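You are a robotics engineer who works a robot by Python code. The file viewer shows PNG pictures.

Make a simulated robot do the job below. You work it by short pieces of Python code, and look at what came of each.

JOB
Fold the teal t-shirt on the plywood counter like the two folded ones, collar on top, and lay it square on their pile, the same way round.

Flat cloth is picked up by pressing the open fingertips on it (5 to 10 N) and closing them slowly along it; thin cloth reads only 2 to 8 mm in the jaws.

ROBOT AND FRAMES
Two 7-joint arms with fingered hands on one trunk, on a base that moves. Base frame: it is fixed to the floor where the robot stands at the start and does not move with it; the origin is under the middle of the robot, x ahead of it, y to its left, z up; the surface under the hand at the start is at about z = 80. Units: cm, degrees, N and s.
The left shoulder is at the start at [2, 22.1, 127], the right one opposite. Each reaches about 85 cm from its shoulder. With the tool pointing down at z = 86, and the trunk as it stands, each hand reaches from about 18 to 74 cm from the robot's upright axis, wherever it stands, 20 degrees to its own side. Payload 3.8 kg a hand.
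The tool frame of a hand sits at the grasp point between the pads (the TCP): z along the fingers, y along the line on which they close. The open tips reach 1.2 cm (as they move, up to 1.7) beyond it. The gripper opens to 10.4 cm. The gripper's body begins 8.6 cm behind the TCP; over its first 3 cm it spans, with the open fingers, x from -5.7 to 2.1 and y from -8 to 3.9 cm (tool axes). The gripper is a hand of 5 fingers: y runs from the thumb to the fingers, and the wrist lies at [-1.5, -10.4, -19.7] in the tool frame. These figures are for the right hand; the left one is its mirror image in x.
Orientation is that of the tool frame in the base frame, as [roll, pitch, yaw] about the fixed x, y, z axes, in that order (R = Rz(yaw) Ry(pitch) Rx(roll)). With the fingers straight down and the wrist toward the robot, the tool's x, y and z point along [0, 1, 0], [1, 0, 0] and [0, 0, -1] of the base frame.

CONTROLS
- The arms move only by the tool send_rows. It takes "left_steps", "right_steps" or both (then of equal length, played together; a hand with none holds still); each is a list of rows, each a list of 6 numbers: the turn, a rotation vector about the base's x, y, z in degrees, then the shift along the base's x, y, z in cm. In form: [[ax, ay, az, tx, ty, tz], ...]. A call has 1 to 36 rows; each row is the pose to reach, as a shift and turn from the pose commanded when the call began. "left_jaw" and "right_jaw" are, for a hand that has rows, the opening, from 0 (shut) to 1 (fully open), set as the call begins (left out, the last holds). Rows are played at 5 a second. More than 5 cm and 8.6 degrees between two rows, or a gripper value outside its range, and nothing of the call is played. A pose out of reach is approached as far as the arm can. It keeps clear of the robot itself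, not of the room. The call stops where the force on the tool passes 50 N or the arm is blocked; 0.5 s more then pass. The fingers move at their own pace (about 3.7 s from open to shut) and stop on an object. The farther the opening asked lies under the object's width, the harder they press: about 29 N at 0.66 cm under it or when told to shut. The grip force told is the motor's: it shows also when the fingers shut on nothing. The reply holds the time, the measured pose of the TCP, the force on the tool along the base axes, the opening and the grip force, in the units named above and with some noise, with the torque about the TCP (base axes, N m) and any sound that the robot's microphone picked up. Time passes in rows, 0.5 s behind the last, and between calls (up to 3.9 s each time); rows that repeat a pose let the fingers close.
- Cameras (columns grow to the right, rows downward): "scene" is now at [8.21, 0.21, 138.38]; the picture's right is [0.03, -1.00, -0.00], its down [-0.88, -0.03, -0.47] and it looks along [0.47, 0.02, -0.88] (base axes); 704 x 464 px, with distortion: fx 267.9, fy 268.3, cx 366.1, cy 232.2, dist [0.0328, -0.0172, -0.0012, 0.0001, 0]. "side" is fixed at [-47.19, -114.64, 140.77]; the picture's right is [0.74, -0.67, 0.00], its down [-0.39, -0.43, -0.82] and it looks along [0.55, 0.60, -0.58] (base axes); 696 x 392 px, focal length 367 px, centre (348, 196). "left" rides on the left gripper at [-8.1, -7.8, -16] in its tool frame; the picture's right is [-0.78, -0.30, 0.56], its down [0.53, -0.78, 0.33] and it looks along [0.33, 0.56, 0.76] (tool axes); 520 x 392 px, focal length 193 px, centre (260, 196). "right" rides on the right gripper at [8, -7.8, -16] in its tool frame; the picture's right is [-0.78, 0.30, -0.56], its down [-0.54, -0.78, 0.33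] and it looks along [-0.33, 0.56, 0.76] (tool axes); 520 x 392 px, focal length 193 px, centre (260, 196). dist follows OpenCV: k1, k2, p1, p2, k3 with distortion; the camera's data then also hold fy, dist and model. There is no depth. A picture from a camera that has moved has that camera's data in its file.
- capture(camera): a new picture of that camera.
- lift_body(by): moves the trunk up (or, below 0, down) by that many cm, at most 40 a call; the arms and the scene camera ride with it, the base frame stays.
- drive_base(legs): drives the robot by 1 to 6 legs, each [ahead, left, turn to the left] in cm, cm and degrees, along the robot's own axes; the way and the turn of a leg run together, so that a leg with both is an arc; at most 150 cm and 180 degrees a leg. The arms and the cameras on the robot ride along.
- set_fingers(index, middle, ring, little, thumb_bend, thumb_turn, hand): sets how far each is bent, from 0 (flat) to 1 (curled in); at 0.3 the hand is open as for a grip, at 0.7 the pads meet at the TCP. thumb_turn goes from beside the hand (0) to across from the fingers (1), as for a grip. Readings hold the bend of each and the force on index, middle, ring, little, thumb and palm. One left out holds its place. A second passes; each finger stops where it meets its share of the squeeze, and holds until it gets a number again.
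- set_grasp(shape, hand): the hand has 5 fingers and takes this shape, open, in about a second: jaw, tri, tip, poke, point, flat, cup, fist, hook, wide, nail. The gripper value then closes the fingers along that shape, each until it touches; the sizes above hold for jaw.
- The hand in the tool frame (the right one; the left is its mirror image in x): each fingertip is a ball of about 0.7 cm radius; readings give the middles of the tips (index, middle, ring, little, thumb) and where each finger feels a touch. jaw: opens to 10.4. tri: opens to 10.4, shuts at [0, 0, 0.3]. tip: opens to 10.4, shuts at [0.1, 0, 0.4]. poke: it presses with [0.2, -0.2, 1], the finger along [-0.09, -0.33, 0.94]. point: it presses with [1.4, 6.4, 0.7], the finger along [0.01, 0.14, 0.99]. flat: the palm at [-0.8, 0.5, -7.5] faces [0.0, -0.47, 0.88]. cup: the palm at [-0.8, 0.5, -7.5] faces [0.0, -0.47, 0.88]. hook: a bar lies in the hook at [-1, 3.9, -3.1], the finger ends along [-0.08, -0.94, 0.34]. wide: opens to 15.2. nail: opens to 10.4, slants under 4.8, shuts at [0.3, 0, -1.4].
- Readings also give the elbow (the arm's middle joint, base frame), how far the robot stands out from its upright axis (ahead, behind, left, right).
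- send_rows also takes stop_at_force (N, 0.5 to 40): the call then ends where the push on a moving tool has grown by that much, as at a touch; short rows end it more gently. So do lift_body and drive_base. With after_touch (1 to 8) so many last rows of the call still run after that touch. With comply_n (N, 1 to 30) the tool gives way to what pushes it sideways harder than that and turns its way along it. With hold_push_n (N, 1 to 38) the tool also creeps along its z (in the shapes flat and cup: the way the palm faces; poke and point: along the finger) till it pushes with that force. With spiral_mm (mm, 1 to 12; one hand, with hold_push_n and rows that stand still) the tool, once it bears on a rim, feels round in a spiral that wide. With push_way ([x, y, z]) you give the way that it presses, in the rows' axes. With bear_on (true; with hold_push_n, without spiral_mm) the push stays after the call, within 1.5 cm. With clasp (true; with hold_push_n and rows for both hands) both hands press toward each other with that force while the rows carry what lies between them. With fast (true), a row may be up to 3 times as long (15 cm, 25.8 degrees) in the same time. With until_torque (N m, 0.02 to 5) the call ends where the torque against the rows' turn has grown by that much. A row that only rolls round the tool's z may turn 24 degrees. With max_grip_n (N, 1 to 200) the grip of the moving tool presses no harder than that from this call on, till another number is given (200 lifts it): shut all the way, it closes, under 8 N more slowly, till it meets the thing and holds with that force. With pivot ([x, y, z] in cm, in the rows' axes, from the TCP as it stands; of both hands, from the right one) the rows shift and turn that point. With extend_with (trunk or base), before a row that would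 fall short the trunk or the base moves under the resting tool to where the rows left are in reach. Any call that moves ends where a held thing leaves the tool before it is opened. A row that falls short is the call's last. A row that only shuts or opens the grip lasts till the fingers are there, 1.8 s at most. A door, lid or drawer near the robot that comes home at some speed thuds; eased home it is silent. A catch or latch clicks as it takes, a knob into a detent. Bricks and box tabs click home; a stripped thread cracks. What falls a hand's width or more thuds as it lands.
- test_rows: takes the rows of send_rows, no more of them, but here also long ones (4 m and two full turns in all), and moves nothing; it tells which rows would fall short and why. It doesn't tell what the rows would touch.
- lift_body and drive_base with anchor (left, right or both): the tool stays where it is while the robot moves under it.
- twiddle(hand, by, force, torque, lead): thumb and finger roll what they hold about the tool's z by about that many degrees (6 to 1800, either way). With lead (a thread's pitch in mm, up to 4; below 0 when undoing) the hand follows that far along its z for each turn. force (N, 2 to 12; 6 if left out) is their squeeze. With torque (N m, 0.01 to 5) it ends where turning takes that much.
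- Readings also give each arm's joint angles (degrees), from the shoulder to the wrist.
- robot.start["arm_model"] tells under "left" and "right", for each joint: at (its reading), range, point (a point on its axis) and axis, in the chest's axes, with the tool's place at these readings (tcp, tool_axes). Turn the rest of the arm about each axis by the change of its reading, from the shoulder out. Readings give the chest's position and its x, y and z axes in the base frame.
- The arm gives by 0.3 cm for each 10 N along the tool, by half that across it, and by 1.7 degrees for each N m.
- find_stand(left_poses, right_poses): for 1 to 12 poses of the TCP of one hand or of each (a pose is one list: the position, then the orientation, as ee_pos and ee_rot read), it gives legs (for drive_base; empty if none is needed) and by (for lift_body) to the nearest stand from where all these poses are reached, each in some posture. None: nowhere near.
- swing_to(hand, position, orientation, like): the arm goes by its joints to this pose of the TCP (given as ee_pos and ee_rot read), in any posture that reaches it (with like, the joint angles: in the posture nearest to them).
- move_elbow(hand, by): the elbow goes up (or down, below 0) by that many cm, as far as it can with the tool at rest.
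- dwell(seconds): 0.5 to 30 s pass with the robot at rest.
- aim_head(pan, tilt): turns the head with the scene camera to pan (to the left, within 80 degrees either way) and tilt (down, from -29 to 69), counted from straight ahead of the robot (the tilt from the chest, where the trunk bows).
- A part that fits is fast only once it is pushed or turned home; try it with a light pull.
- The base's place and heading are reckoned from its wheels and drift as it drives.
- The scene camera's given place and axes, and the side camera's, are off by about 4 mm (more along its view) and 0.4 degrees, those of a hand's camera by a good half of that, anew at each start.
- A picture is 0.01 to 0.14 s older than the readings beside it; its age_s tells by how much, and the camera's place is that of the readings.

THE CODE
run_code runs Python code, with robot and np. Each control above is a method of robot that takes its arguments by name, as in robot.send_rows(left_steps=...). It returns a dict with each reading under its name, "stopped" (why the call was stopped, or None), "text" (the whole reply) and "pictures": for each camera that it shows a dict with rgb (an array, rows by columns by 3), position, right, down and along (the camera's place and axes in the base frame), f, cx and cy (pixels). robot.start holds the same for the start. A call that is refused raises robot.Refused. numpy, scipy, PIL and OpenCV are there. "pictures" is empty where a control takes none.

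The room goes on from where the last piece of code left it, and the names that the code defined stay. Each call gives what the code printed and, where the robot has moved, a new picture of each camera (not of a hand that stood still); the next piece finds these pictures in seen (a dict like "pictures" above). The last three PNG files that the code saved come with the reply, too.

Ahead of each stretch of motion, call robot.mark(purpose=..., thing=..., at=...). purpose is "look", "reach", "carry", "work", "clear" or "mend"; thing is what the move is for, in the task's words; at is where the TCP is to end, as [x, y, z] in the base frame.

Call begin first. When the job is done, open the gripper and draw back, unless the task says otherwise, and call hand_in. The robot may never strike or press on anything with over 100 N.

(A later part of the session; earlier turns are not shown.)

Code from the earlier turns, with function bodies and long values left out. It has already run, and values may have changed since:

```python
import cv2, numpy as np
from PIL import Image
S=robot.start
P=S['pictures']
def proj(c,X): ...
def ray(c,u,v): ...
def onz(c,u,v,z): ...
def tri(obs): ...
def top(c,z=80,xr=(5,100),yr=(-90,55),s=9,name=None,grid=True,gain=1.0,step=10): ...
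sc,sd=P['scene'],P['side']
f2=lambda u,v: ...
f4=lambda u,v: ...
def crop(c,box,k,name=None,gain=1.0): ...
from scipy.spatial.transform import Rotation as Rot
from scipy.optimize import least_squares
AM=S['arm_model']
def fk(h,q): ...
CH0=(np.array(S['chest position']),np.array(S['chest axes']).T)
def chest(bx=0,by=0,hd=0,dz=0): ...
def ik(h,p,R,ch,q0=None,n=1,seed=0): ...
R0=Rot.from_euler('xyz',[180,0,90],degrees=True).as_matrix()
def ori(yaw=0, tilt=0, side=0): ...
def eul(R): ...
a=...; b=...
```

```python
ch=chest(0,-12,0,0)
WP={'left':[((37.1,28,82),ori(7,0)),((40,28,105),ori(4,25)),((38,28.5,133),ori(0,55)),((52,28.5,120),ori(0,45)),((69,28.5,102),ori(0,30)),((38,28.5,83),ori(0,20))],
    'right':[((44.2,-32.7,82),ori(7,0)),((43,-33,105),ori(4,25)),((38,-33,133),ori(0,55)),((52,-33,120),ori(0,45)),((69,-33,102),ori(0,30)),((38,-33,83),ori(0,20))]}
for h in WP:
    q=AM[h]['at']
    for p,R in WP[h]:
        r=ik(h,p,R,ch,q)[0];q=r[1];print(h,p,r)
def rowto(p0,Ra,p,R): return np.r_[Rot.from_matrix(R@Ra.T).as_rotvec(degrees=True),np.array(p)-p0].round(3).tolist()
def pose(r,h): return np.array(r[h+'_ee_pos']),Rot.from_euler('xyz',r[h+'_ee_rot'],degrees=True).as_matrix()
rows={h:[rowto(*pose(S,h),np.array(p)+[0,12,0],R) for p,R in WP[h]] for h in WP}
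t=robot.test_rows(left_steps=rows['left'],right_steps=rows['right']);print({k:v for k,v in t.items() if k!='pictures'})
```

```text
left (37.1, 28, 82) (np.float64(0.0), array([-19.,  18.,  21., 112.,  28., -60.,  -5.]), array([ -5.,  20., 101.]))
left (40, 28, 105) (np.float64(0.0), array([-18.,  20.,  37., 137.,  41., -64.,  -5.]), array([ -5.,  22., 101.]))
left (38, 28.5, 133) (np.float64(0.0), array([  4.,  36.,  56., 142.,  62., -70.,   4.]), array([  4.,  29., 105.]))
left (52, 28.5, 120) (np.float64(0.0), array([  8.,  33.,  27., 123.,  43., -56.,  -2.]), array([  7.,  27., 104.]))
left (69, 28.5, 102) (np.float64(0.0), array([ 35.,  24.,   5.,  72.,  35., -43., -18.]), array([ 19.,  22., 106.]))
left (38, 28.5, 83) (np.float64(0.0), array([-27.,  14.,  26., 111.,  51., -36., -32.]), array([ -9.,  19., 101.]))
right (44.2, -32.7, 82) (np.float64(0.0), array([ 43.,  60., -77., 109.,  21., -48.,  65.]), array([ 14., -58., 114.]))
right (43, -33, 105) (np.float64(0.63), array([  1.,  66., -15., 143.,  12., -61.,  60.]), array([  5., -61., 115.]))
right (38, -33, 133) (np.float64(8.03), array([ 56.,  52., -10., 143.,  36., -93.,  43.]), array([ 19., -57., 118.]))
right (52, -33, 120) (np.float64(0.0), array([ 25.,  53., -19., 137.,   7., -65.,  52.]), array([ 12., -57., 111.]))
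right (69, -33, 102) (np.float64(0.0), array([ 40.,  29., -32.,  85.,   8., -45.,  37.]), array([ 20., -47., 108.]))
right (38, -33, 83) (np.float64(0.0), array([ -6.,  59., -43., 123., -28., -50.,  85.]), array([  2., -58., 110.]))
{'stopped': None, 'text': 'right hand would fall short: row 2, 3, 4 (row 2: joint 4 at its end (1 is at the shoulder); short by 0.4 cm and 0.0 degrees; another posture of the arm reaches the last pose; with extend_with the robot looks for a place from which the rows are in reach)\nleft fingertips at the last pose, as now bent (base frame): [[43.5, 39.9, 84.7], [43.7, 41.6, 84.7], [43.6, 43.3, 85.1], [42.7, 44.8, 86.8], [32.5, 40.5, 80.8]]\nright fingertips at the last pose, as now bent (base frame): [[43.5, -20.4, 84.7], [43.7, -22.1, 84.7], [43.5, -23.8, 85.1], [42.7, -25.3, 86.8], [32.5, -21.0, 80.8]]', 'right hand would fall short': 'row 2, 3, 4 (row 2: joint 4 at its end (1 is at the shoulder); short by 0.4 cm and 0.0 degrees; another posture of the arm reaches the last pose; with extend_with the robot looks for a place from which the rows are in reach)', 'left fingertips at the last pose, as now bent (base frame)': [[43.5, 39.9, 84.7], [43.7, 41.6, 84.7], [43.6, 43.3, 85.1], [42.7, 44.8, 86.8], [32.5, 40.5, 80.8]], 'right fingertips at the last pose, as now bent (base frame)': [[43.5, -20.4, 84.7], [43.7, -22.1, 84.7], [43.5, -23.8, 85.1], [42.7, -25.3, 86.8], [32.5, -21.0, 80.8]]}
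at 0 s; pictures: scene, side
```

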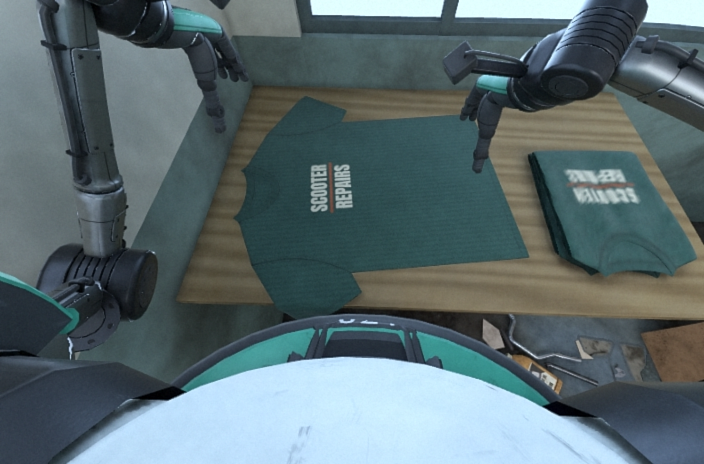

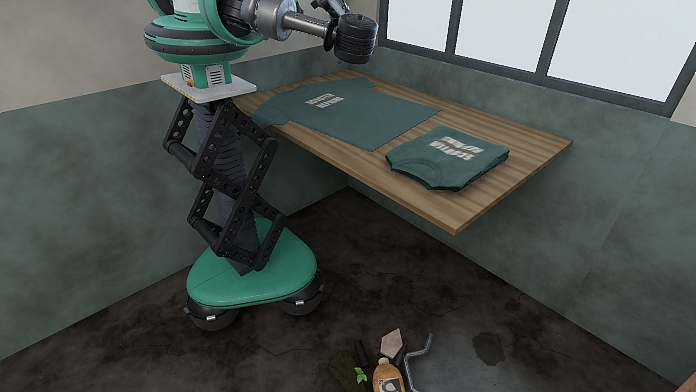

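```python
def mkWP(yl=28.5,yr=-33):
    mid=[(42,100,15),(41,115,32),(38,133,50),(46,126,47),(58,114,42),(69,102,35),(55,93,28),(38,83,20)]
    return {'left':[((37.1,28,82),ori(7,0))]+[((x,yl,z),ori(0,t)) for x,z,t in mid],
            'right':[((44.2,-32.7,82),ori(7,0))]+[((x,yr,z),ori(0,t)) for x,z,t in mid]}
WP=mkWP()
for bx,by in [(-6,-10),(-8,-10),(-7,-12)]:
    rows={h:[rowto(*pose(S,h),np.array(p)-[bx,by,0],R) for p,R in WP[h]] for h in WP}
    t=robot.test_rows(left_steps=rows['left'],right_steps=rows['right']);print(bx,by,t['text'].split('\nleft fingertips')[0])
ch=chest(-7,-11,0,0)
for h in WP:
    q=AM[h]['at']
    for p,R in WP[h]:
        r=ik(h,p,R,ch,q)[0];q=r[1];print(h,p,r)
```

```text
-6 -10 right hand would fall short: row 4, 5 (row 4: joint 4 at its end (1 is at the shoulder); short by 16.0 cm and 16.0 degrees; another posture of the arm reaches the last pose; with extend_with the robot looks for a place from which the rows are in reach)
-8 -10 right hand would fall short: row 4 (row 4: joint 4 at its end (1 is at the shoulder); short by 6.8 cm and 7.0 degrees; another posture of the arm reaches the last pose; with extend_with the robot looks for a place from which the rows are in reach)
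-7 -12 right hand would fall short: row 4 (row 4: joint 4 at its end (1 is at the shoulder); short by 12.6 cm and 13.0 degrees; another posture of the arm reaches the last pose; with extend_with the robot looks for a place from which the rows are in reach)
left (37.1, 28, 82) (np.float64(0.0), array([ -7.,  25.,  11., 102.,  25., -60.,   2.]), array([ -6.,  24., 101.]))
left (42, 28.5, 100) (np.float64(0.0), array([ -0.,  32.,  19., 115.,  37., -67.,  -1.]), array([ -3.,  28., 103.]))
left (41, 28.5, 115) (np.float64(0.0), array([  3.,  33.,  30., 128.,  43., -69.,   0.]), array([ -2.,  28., 103.]))
left (38, 28.5, 133) (np.float64(0.0), array([ 18.,  41.,  37., 133.,  50., -73.,   7.]), array([  3.,  32., 108.]))
left (46, 28.5, 126) (np.float64(0.0), array([ 18.,  37.,  24., 122.,  41., -61.,   3.]), array([  4.,  30., 106.]))
left (58, 28.5, 114) (np.float64(0.0), array([ 28.,  30.,   8.,  95.,  35., -45.,  -6.]), array([  9.,  26., 106.]))
left (69, 28.5, 102) (np.float64(0.0), array([ 50.,  21.,  -2.,  47.,  43., -28., -29.]), array([ 17.,  22., 111.]))
left (55, 28.5, 93) (np.float64(0.0), array([ 16.,  24.,   7.,  83.,  36., -37., -16.]), array([  4.,  23., 102.]))
left (38, 28.5, 83) (np.float64(0.0), array([-16.,  22.,  17., 102.,  41., -34., -19.]), array([-11.,  23., 101.]))
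right (44.2, -32.7, 82) (np.float64(0.0), array([ 48.,  53., -76.,  95.,  31., -44.,  53.]), array([ 10., -55., 114.]))
right (42, -33, 100) (np.float64(0.0), array([ 52.,  69., -67., 126.,  23., -60.,  70.]), array([  6., -59., 120.]))
right (41, -33, 115) (np.float64(0.0), array([ 59.,  79., -58., 141.,  22., -64.,  74.]), array([  3., -61., 124.]))
right (38, -33, 133) (np.float64(1.61), array([ 45.,  57., -11., 143.,  29., -81.,  48.]), array([  8., -57., 117.]))
right (46, -33, 126) (np.float64(0.0), array([ 36.,  54., -19., 134.,  15., -68.,  49.]), array([  7., -56., 114.]))
right (58, -33, 114) (np.float64(0.0), array([ 38.,  39., -29., 105.,   5., -50.,  44.]), array([ 11., -50., 109.]))
right (69, -33, 102) (np.float64(0.0), array([ 51.,  23., -37.,  63.,   6., -31.,  38.]), array([ 17., -43., 111.]))
right (55, -33, 93) (np.float64(0.0), array([ 28.,  39., -39.,  94.,  -1., -41.,  54.]), array([  8., -50., 107.]))
right (38, -33, 83) (np.float64(0.0), array([  4.,  53., -42., 113., -17., -45.,  75.]), array([ -2., -55., 108.]))
at 0 s; pictures: scene, side
```

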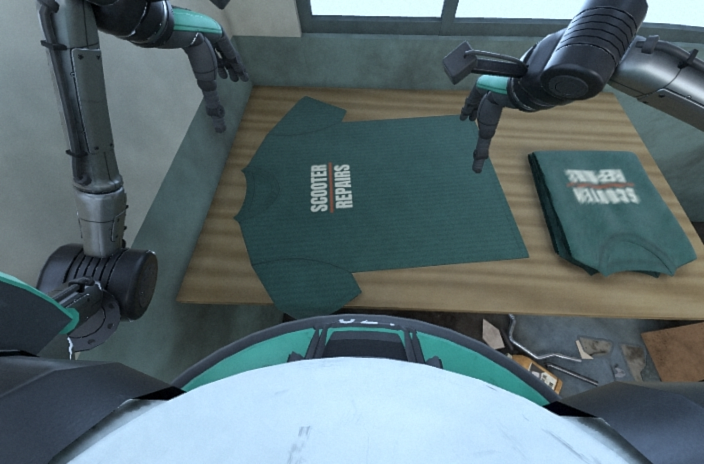

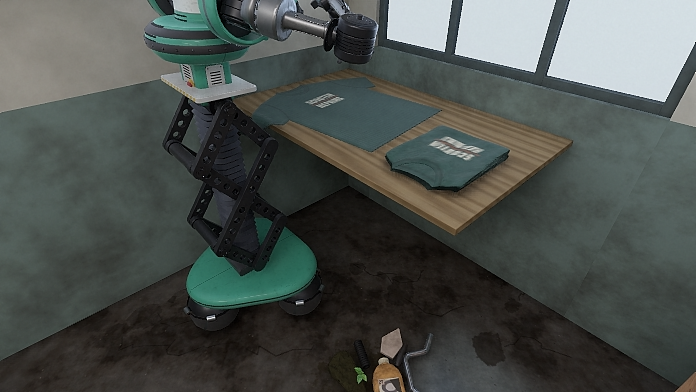

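```python
from scipy.spatial.transform import Slerp
from scipy.interpolate import PchipInterpolator
last=S
def show(r,keys=('ee_pos','ee_rot','wrist_force','finger_gap','grip_force','elbow','joint angles')):
    print('t',r['t'],'stopped:',r['stopped'],'| base',r.get('robot x, y, heading'),'out',r.get('stands out'),'chest',r.get('chest position'))
    for h in ('left','right'):
        print(' ',h,{k:r.get(h+'_'+k) for k in keys})
    ex=[l for l in r['text'].split('\n') if not l.startswith(('left_','right_','t:','trunk travel','robot x','stands out','chest','head pan'))]
    if ex: print('  ',ex)
def path(wps,vmax=3.0,wmax=6.0,ease=True,start=None):
    # wps: {hand:[(pos,R),...]} equal length; smooth rows through the waypoints
    st={h:(start[h] if start else pose(last,h)) for h in wps}
    n=len(next(iter(wps.values())))
    Pp={h:np.array([st[h][0]]+[np.array(w[0],float) for w in wps[h]]) for h in wps}
    Rr={h:Rot.from_matrix([st[h][1]]+[w[1] for w in wps[h]]) for h in wps}
    seg=[max(max(np.linalg.norm(Pp[h][i+1]-Pp[h][i])/vmax,np.degrees((Rr[h][i+1]*Rr[h][i].inv()).magnitude())/wmax,1e-3) for h in wps) for i in range(n)]
    T=np.r_[0,np.cumsum(seg)]
    N=int(np.ceil(T[-1]))+(2 if ease else 0)
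    w=np.ones(N)
    if ease and N>=4: w[0]=w[-1]=.35;w[1]=w[-2]=.7
    ts=np.minimum(np.cumsum(w)/w.sum()*T[-1],T[-1])
    out={}
    for h in wps:
        pp=PchipInterpolator(T,Pp[h])(ts);rr=Slerp(T,Rr[h])(ts).as_matrix()
        out[h+'_steps']=[rowto(st[h][0],st[h][1],p,R) for p,R in zip(pp,rr)]
    return out
def test(rows):
    t=robot.test_rows(**rows);s=t['text'];print(len(next(iter(rows.values()))),'rows:',s.split('\nleft fingertips')[0].split('\nright fingertips')[0]);return 'fall short' not in s
def send(rows,**kw):
    global last
    last=robot.send_rows(**rows,**kw);show(last);return last
robot.mark(purpose='reach',thing='teal t-shirt',at=[37.1,28,87])
last=robot.drive_base(legs=[[-8,-11,0]]);show(last)
rows=path({'left':[((37.1,22,98),ori(4)),((37.1,28,88),ori(7))],'right':[((41.5,-31,96),ori(4)),((44.2,-32.7,88),ori(7))]})
if test(rows): send(rows,left_jaw=0.62,right_jaw=0.62)
```

```text
t 2.1 stopped: None | base [-8.2, -11.22, -0.1] out [53.0, 39.0, 40.0, 54.0] chest [-10.13, -11.15, 127.09]
  left {'ee_pos': [36.86, 10.58, 111.26], 'ee_rot': [179.9, -0.1, 89.8], 'wrist_force': [0.2, 0.2, -0.2], 'finger_gap': 10.36, 'grip_force': 0.1, 'elbow': [9.31, 22.4, 104.82], 'joint angles': [30.6, 23.8, -7.1, 127.8, 24.3, -113.5, 21.4]}
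  right {'ee_pos': [35.52, -27.86, 106.09], 'ee_rot': [179.7, -0.2, 90.0], 'wrist_force': [-0.4, 0.0, -0.3], 'finger_gap': 10.36, 'grip_force': 0.0, 'elbow': [8.8, -57.7, 120.69], 'joint angles': [64.7, 61.6, -63.5, 130.8, 48.0, -83.3, 64.5]}
12 rows: every row is in reach
t 5.1 stopped: None | base [-8.18, -11.2, -0.1] out [59.0, 39.0, 46.0, 52.0] chest [-10.11, -11.12, 127.08]
  left {'ee_pos': [37.07, 28.02, 87.98], 'ee_rot': [-180.0, -0.1, 97.0], 'wrist_force': [-0.3, -0.2, 0.3], 'finger_gap': 6.52, 'grip_force': 0.0, 'elbow': [-5.5, 24.72, 101.02], 'joint angles': [-3.0, 26.5, 13.5, 107.3, 26.1, -69.4, 3.2]}
  right {'ee_pos': [44.21, -32.67, 87.96], 'ee_rot': [179.8, 0.0, 97.0], 'wrist_force': [-0.1, -0.2, 0.2], 'finger_gap': 6.52, 'grip_force': 0.1, 'elbow': [9.1, -55.5, 115.5], 'joint angles': [52.5, 55.0, -72.6, 99.8, 37.6, -50.5, 49.4]}
   ["left joints allow a turn about the tool's z of: [180.0, -200.0]", "right joints allow a turn about the tool's z of: [160.0, -130.0]"]
at 5 s; pictures: scene, right, left, side
```

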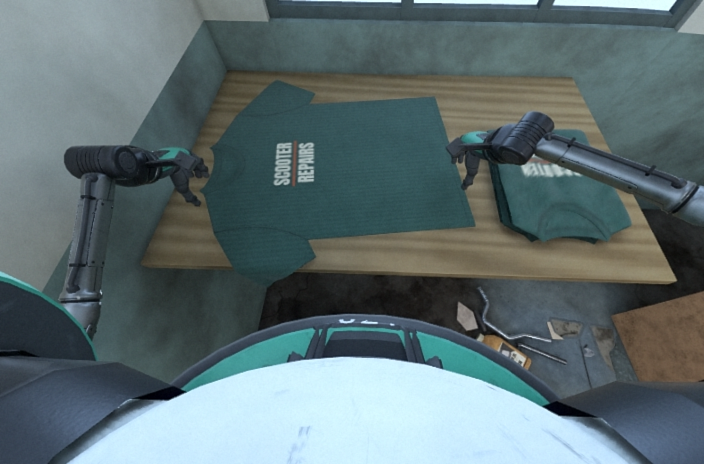

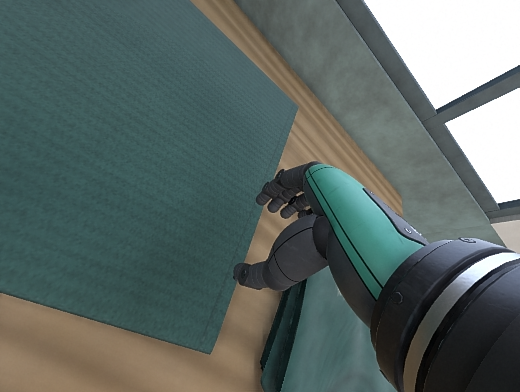

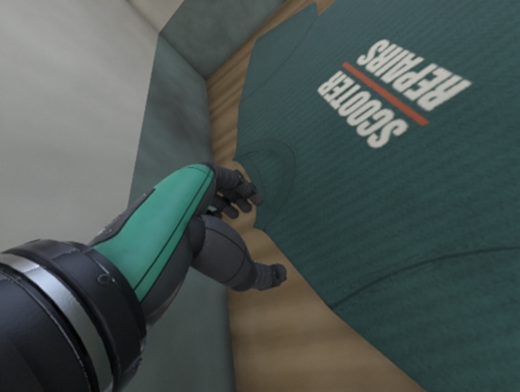

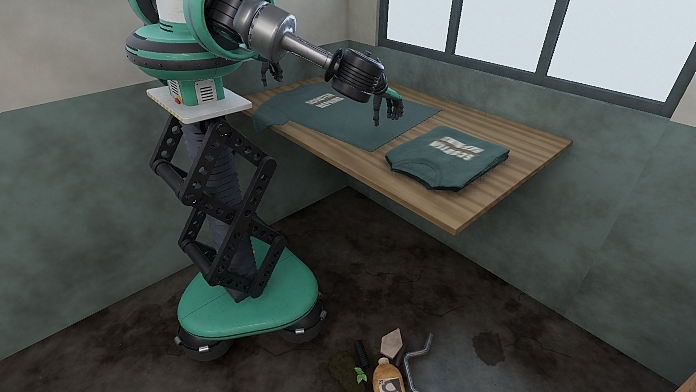

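```python
def tips(r,h):
    p,R=pose(r,h);return np.array(r[h+'_fingertips'])@R.T+p
def mark(im,pts,xr,yr,s,col=(255,0,0),rad=0.7):
    for p in pts: cv2.circle(im,(int(round((yr[1]-p[1])*s)),int(round((xr[1]-p[0])*s))),max(2,int(rad*s)),col,1)
    return im
xr=(22,62)
a=mark(top(seen['left'],80.4,xr,(10,44),18,gain=1.8,step=5),tips(last,'left'),xr,(10,44),18)
b=mark(top(seen['right'],80.4,xr,(-50,-16),18,gain=1.8,step=5),tips(last,'right'),xr,(-50,-16),18)
Image.fromarray(np.hstack([a,b])).save('a.png')
top(seen['scene'],80.4,name='b.png',gain=1.4)
print(last['left_fingertips'],last['right_fingertips'])
```

```text
[[-0.67, 3.89, 0.41], [1.12, 3.93, 0.37], [2.67, 3.94, 0.0], [4.22, 4.06, -1.19], [-0.05, -3.95, 0.22]] [[0.59, 3.89, 0.44], [-1.04, 4.04, 0.34], [-2.72, 3.99, 0.01], [-4.15, 4.23, -1.18], [0.02, -4.01, 0.3]]
at 5 s; pictures: a.png, b.png
```

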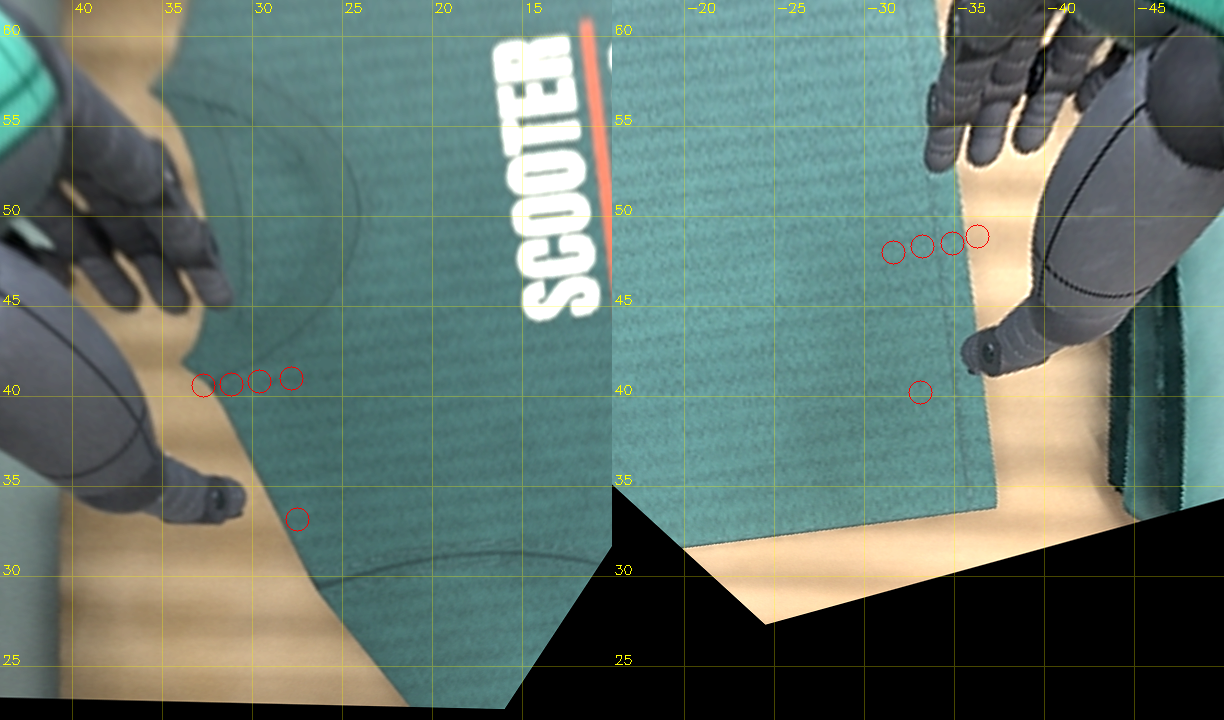

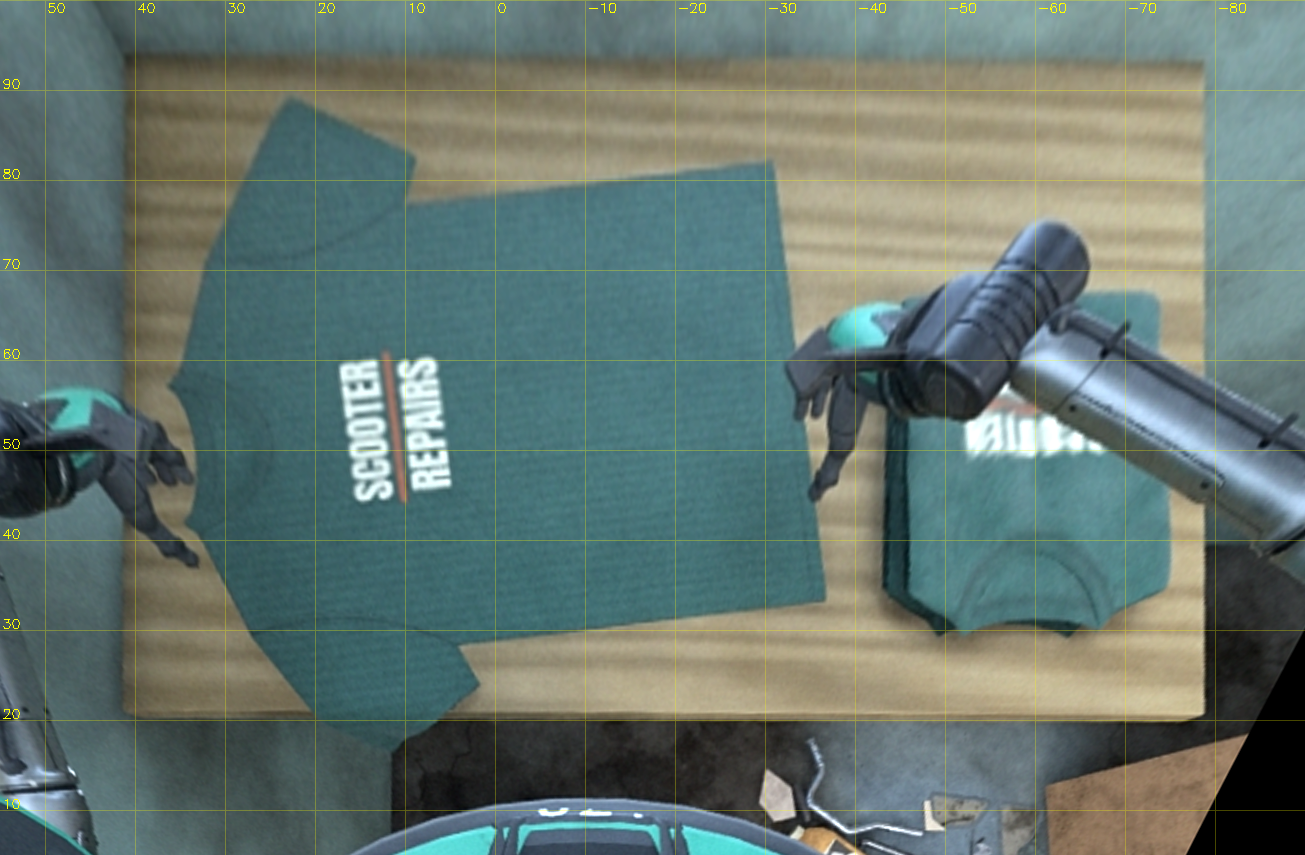

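```python
robot.mark(purpose='reach',thing='teal t-shirt',at=[36.5,26.8,81.4])
rows=path({'left':[((36.5,26.8,82.4),ori(7))],'right':[((44.3,-32.9,82.4),ori(7))]},vmax=2.5)
send(rows)
Z=[[0]*6]
send({'left_steps':Z*5,'right_steps':Z*5},hold_push_n=7)
print(last['left_finger forces'],last['right_finger forces'])
```

```text
t 6.6 stopped: None | base [-8.18, -11.2, -0.1] out [60.0, 39.0, 45.0, 50.0] chest [-10.12, -11.12, 127.08]
  left {'ee_pos': [36.48, 26.8, 82.44], 'ee_rot': [-180.0, -0.1, 96.9], 'wrist_force': [-0.2, 0.1, 0.2], 'finger_gap': 6.52, 'grip_force': 0.0, 'elbow': [-6.71, 23.12, 100.2], 'joint angles': [-5.5, 23.4, 10.8, 102.4, 22.9, -61.1, 2.5]}
  right {'ee_pos': [44.26, -32.87, 82.42], 'ee_rot': [-179.6, -0.1, 97.0], 'wrist_force': [-0.3, -0.1, 0.1], 'finger_gap': 6.52, 'grip_force': 0.1, 'elbow': [9.3, -54.09, 113.3], 'joint angles': [48.3, 50.9, -73.7, 92.0, 33.6, -44.8, 49.8]}
   ["left joints allow a turn about the tool's z of: [180.0, -190.0]", "right joints allow a turn about the tool's z of: [140.0, -20.0]"]
t 8.1 stopped: None | base [-8.19, -11.2, -0.1] out [60.0, 39.0, 45.0, 50.0] chest [-10.24, -11.14, 127.1]
  left {'ee_pos': [36.56, 26.82, 81.31], 'ee_rot': [179.7, -0.1, 96.9], 'wrist_force': [-0.3, 0.0, 5.7], 'finger_gap': 6.48, 'grip_force': 0.1, 'elbow': [-6.68, 22.92, 100.1], 'joint angles': [-5.4, 22.9, 10.3, 100.4, 22.6, -58.8, 2.0]}
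  right {'ee_pos': [44.31, -32.85, 81.53], 'ee_rot': [179.9, 0.0, 97.0], 'wrist_force': [-0.5, -0.1, 5.9], 'finger_gap': 6.48, 'grip_force': 0.0, 'elbow': [9.3, -53.79, 112.82], 'joint angles': [47.4, 50.0, -73.7, 90.4, 32.2, -43.5, 50.3]}
   ["left joints allow a turn about the tool's z of: [170.0, -190.0]", "right joints allow a turn about the tool's z of: [130.0, -20.0]"]
[0.0, 0.0, 0.0, 0.0, 0.0, 0.0] [0.1, 0.1, 0.1, 0.0, 0.0, 0.1]
at 8 s; pictures: scene, right, left, side
```

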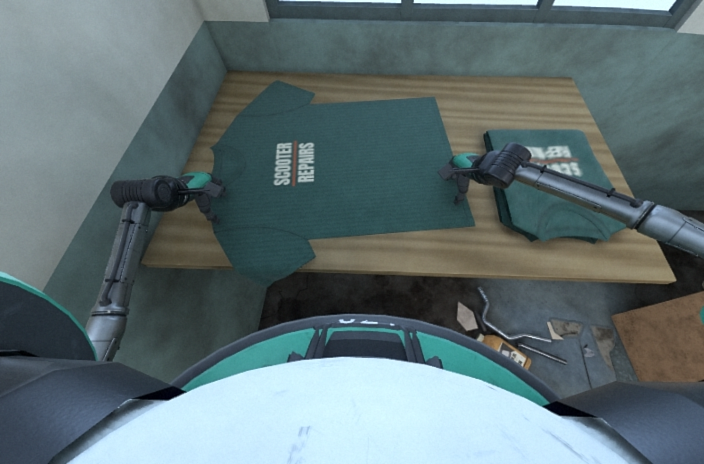

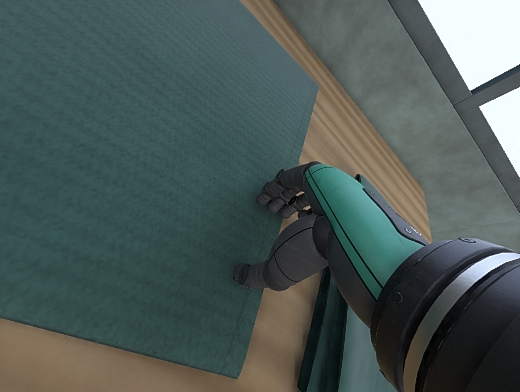

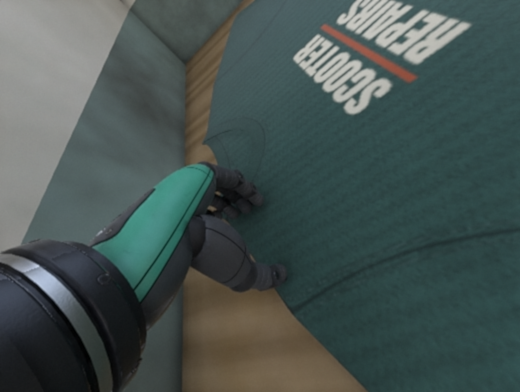

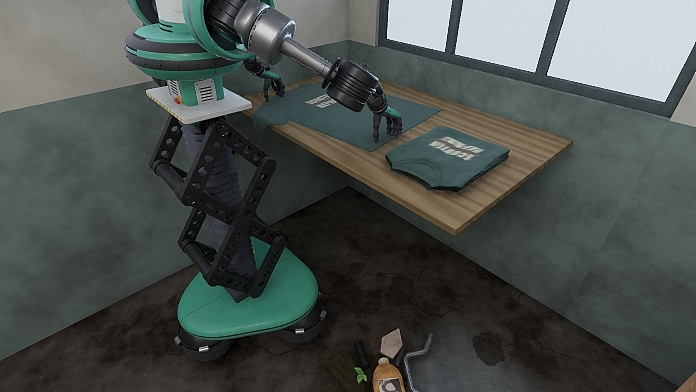

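```python
robot.mark(purpose='work',thing='teal t-shirt',at=[36.5,26.8,81.3])
send({'left_steps':Z*12,'right_steps':Z*12},hold_push_n=7.5,left_jaw=0,right_jaw=0)
print(last['left_finger forces'],last['right_finger forces'])
print(last['left_fingertips'],last['right_fingertips'])
def hands(r=None,name='h.png',k=4,gain=1.7):
    p=(r['pictures'] if r else seen)
    a=crop(p['left'],(180,130,350,310),k,gain=gain);b=crop(p['right'],(170,130,340,310),k,gain=gain)
    Image.fromarray(np.hstack([a,b])).save(name)
hands(last)
```

```text
t 13.7 stopped: None | base [-8.19, -11.2, -0.1] out [57.0, 39.0, 45.0, 50.0] chest [-10.26, -11.15, 127.09]
  left {'ee_pos': [36.62, 26.83, 81.38], 'ee_rot': [179.6, -0.1, 96.9], 'wrist_force': [-1.1, 0.2, 7.7], 'finger_gap': 0.0, 'grip_force': 29.1, 'elbow': [-6.61, 22.9, 100.11], 'joint angles': [-5.3, 23.0, 10.2, 100.4, 22.6, -58.9, 2.0]}
  right {'ee_pos': [44.34, -32.86, 81.59], 'ee_rot': [180.0, -0.1, 97.0], 'wrist_force': [0.5, -0.3, 6.9], 'finger_gap': 0.0, 'grip_force': 28.6, 'elbow': [9.3, -53.79, 112.82], 'joint angles': [47.5, 49.9, -73.6, 90.4, 32.6, -43.7, 50.0]}
   ["left joints allow a turn about the tool's z of: [170.0, -190.0]", "right joints allow a turn about the tool's z of: [130.0, -20.0]"]
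[0.0, 0.1, 0.0, 0.0, 0.1, 0.1] [0.1, 0.0, 0.0, 0.0, 0.0, 0.0]
[[-0.68, 0.46, 0.36], [0.57, 0.43, 0.38], [2.72, -0.03, 0.14], [4.3, 0.18, -1.14], [-0.21, -1.48, 0.38]] [[0.74, 0.42, 0.38], [-0.85, 0.29, 0.42], [-2.75, -0.02, 0.12], [-4.27, 0.25, -1.14], [0.05, -1.02, 0.38]]
Traceback (most recent call last):
  File "code11", line 10, in <module>
    hands(last)
    ~~~~~^^^^^^
  File "code11", line 8, in hands
    a=crop(p['left'],(180,130,350,310),k,gain=gain);b=crop(p['right'],(170,130,340,310),k,gain=gain)
           ~^^^^^^^^
KeyError: 'left'
at 14 s; pictures: scene, right, left, side
```

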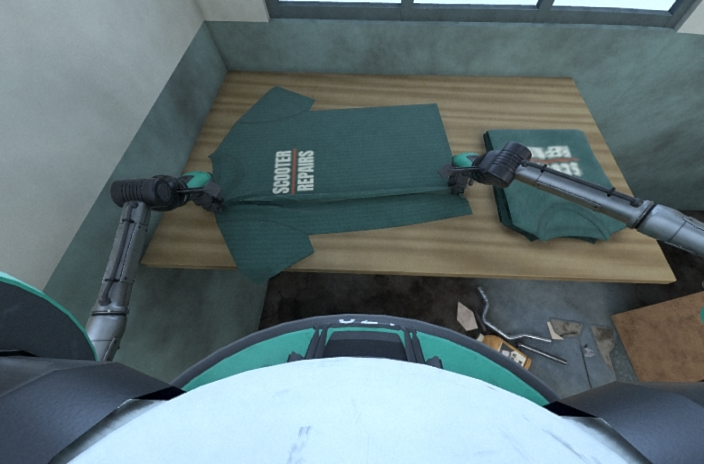

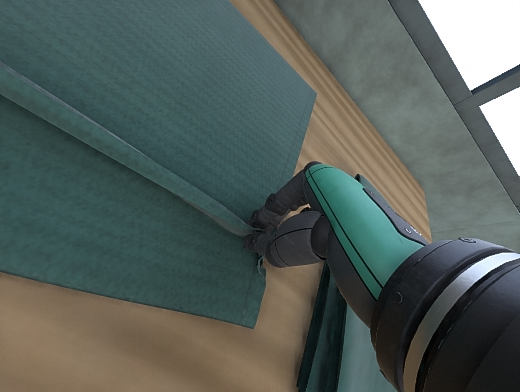

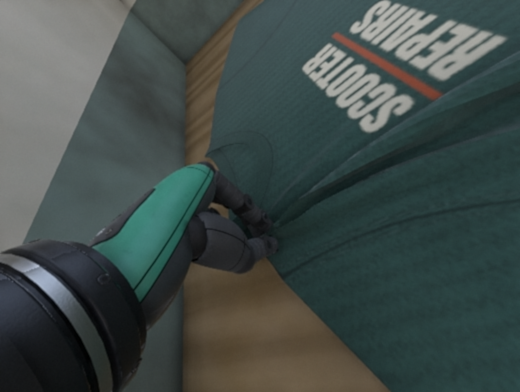

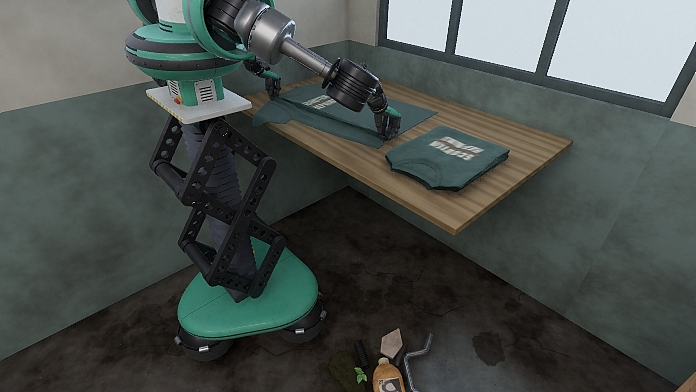

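```python
def hands(name='h.png',k=5,gain=1.9):
    a=crop(seen['left'],(190,170,330,310),k,gain=gain);b=crop(seen['right'],(190,190,330,330),k,gain=gain)
    Image.fromarray(np.hstack([a,b])).save(name)
hands()
top(seen['scene'],80.4,name='b.png',gain=1.4)
crop(seen['side'],(240,60,460,170),6,'c.png',gain=1.7);
```

```text
at 14 s; pictures: h.png, b.png, c.png
```

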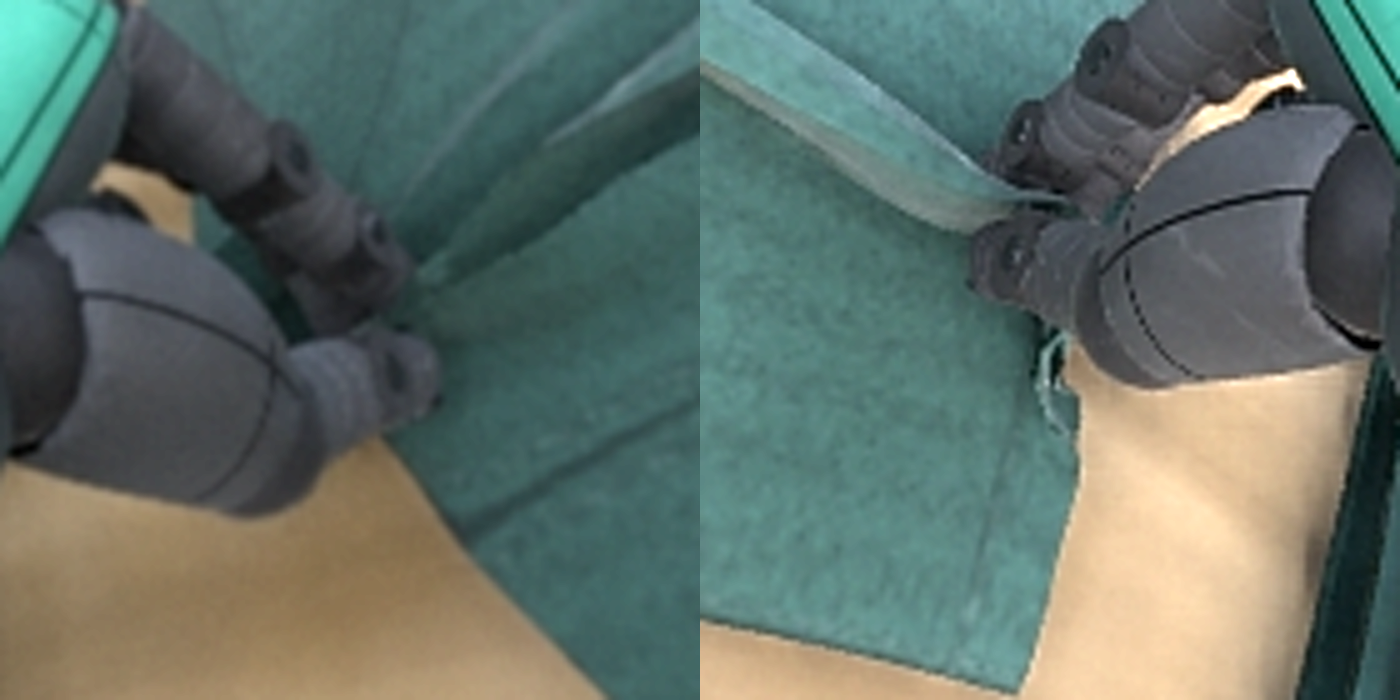

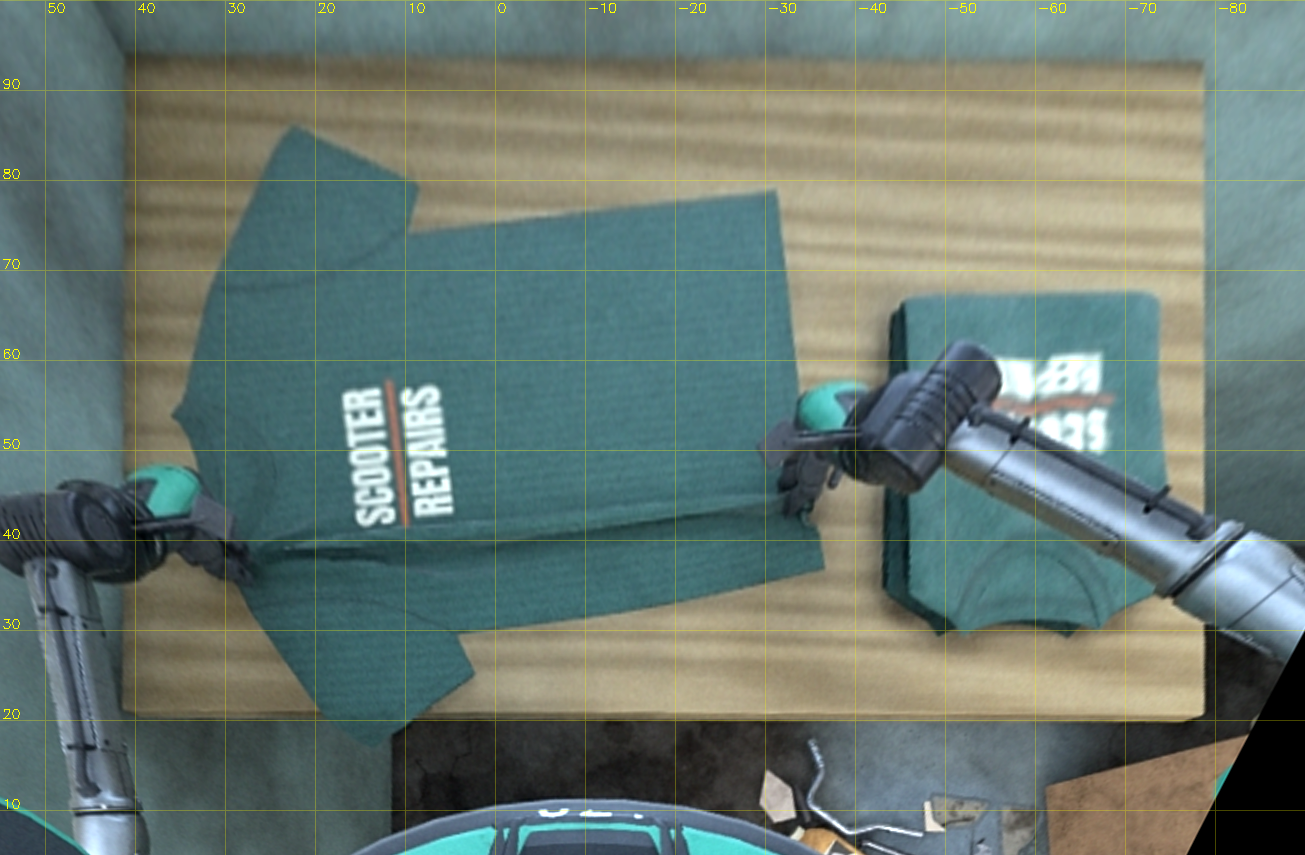

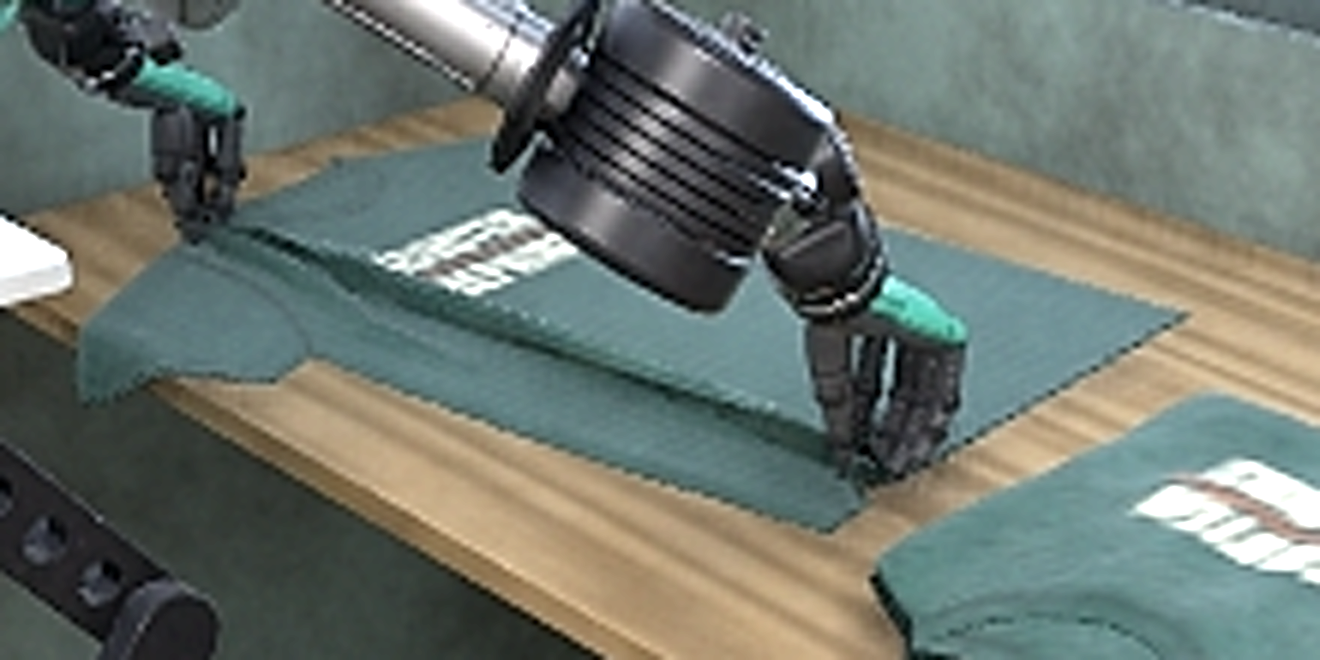

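```python
robot.mark(purpose='work',thing='teal t-shirt',at=[39,26.9,100])
rows=path({'left':[((36.8,26.8,85),ori(7,0)),((39,26.9,100),ori(6,15))],'right':[((44.5,-32.9,85),ori(7,0)),((46,-33.1,100),ori(6,15))]},vmax=2.2)
if test(rows): send(rows)
```

```text
11 rows: every row is in reach
t 16.2 stopped: None | base [-8.18, -11.2, -0.1] out [58.0, 39.0, 45.0, 54.0] chest [-10.08, -11.08, 127.05]
  left {'ee_pos': [38.94, 26.85, 99.5], 'ee_rot': [165.3, 0.3, 96.2], 'wrist_force': [0.1, -0.7, -0.5], 'finger_gap': 0.0, 'grip_force': 29.1, 'elbow': [-5.7, 25.21, 101.31], 'joint angles': [-3.3, 27.2, 18.7, 121.8, 27.5, -69.4, 5.8]}
  right {'ee_pos': [45.96, -33.14, 99.55], 'ee_rot': [165.4, 0.2, 96.1], 'wrist_force': [0.0, 1.0, -0.6], 'finger_gap': 0.0, 'grip_force': 28.9, 'elbow': [6.71, -58.2, 118.29], 'joint angles': [53.5, 63.5, -64.5, 113.8, 30.5, -51.9, 56.0]}
   ["left joints allow a turn about the tool's z of: [200.0, -230.0]", "right joints allow a turn about the tool's z of: [130.0, -200.0]"]
at 16 s; pictures: scene, right, left, side
```

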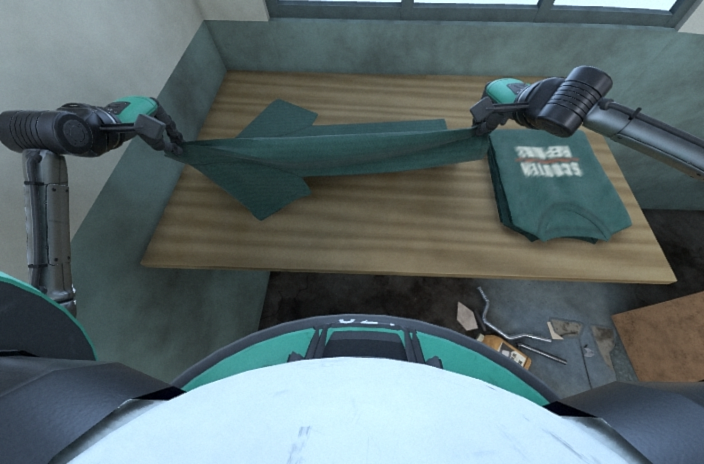

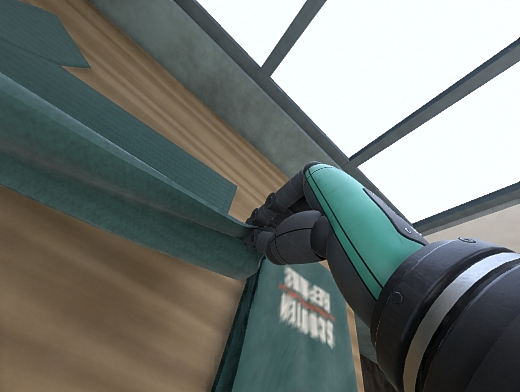

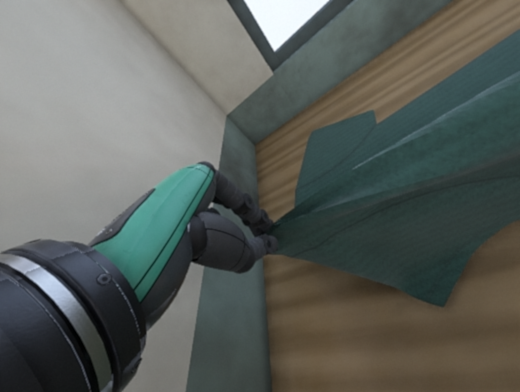

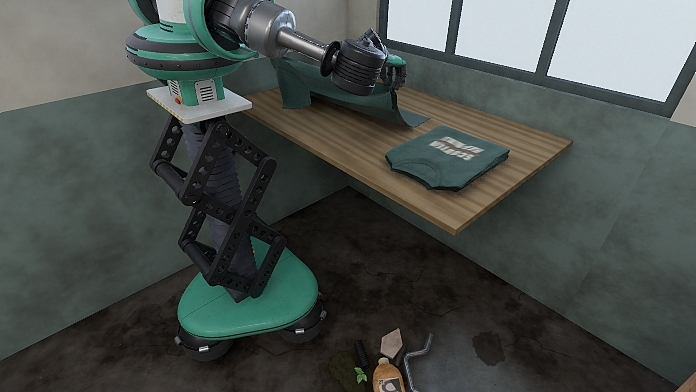

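```python
crop(seen['side'],(260,30,460,150),7,'c.png',gain=1.9);
crop(seen['scene'],(150,80,520,240),4,'b.png',gain=1.8);
hands()
```

```text
at 16 s; pictures: c.png, b.png, h.png
```

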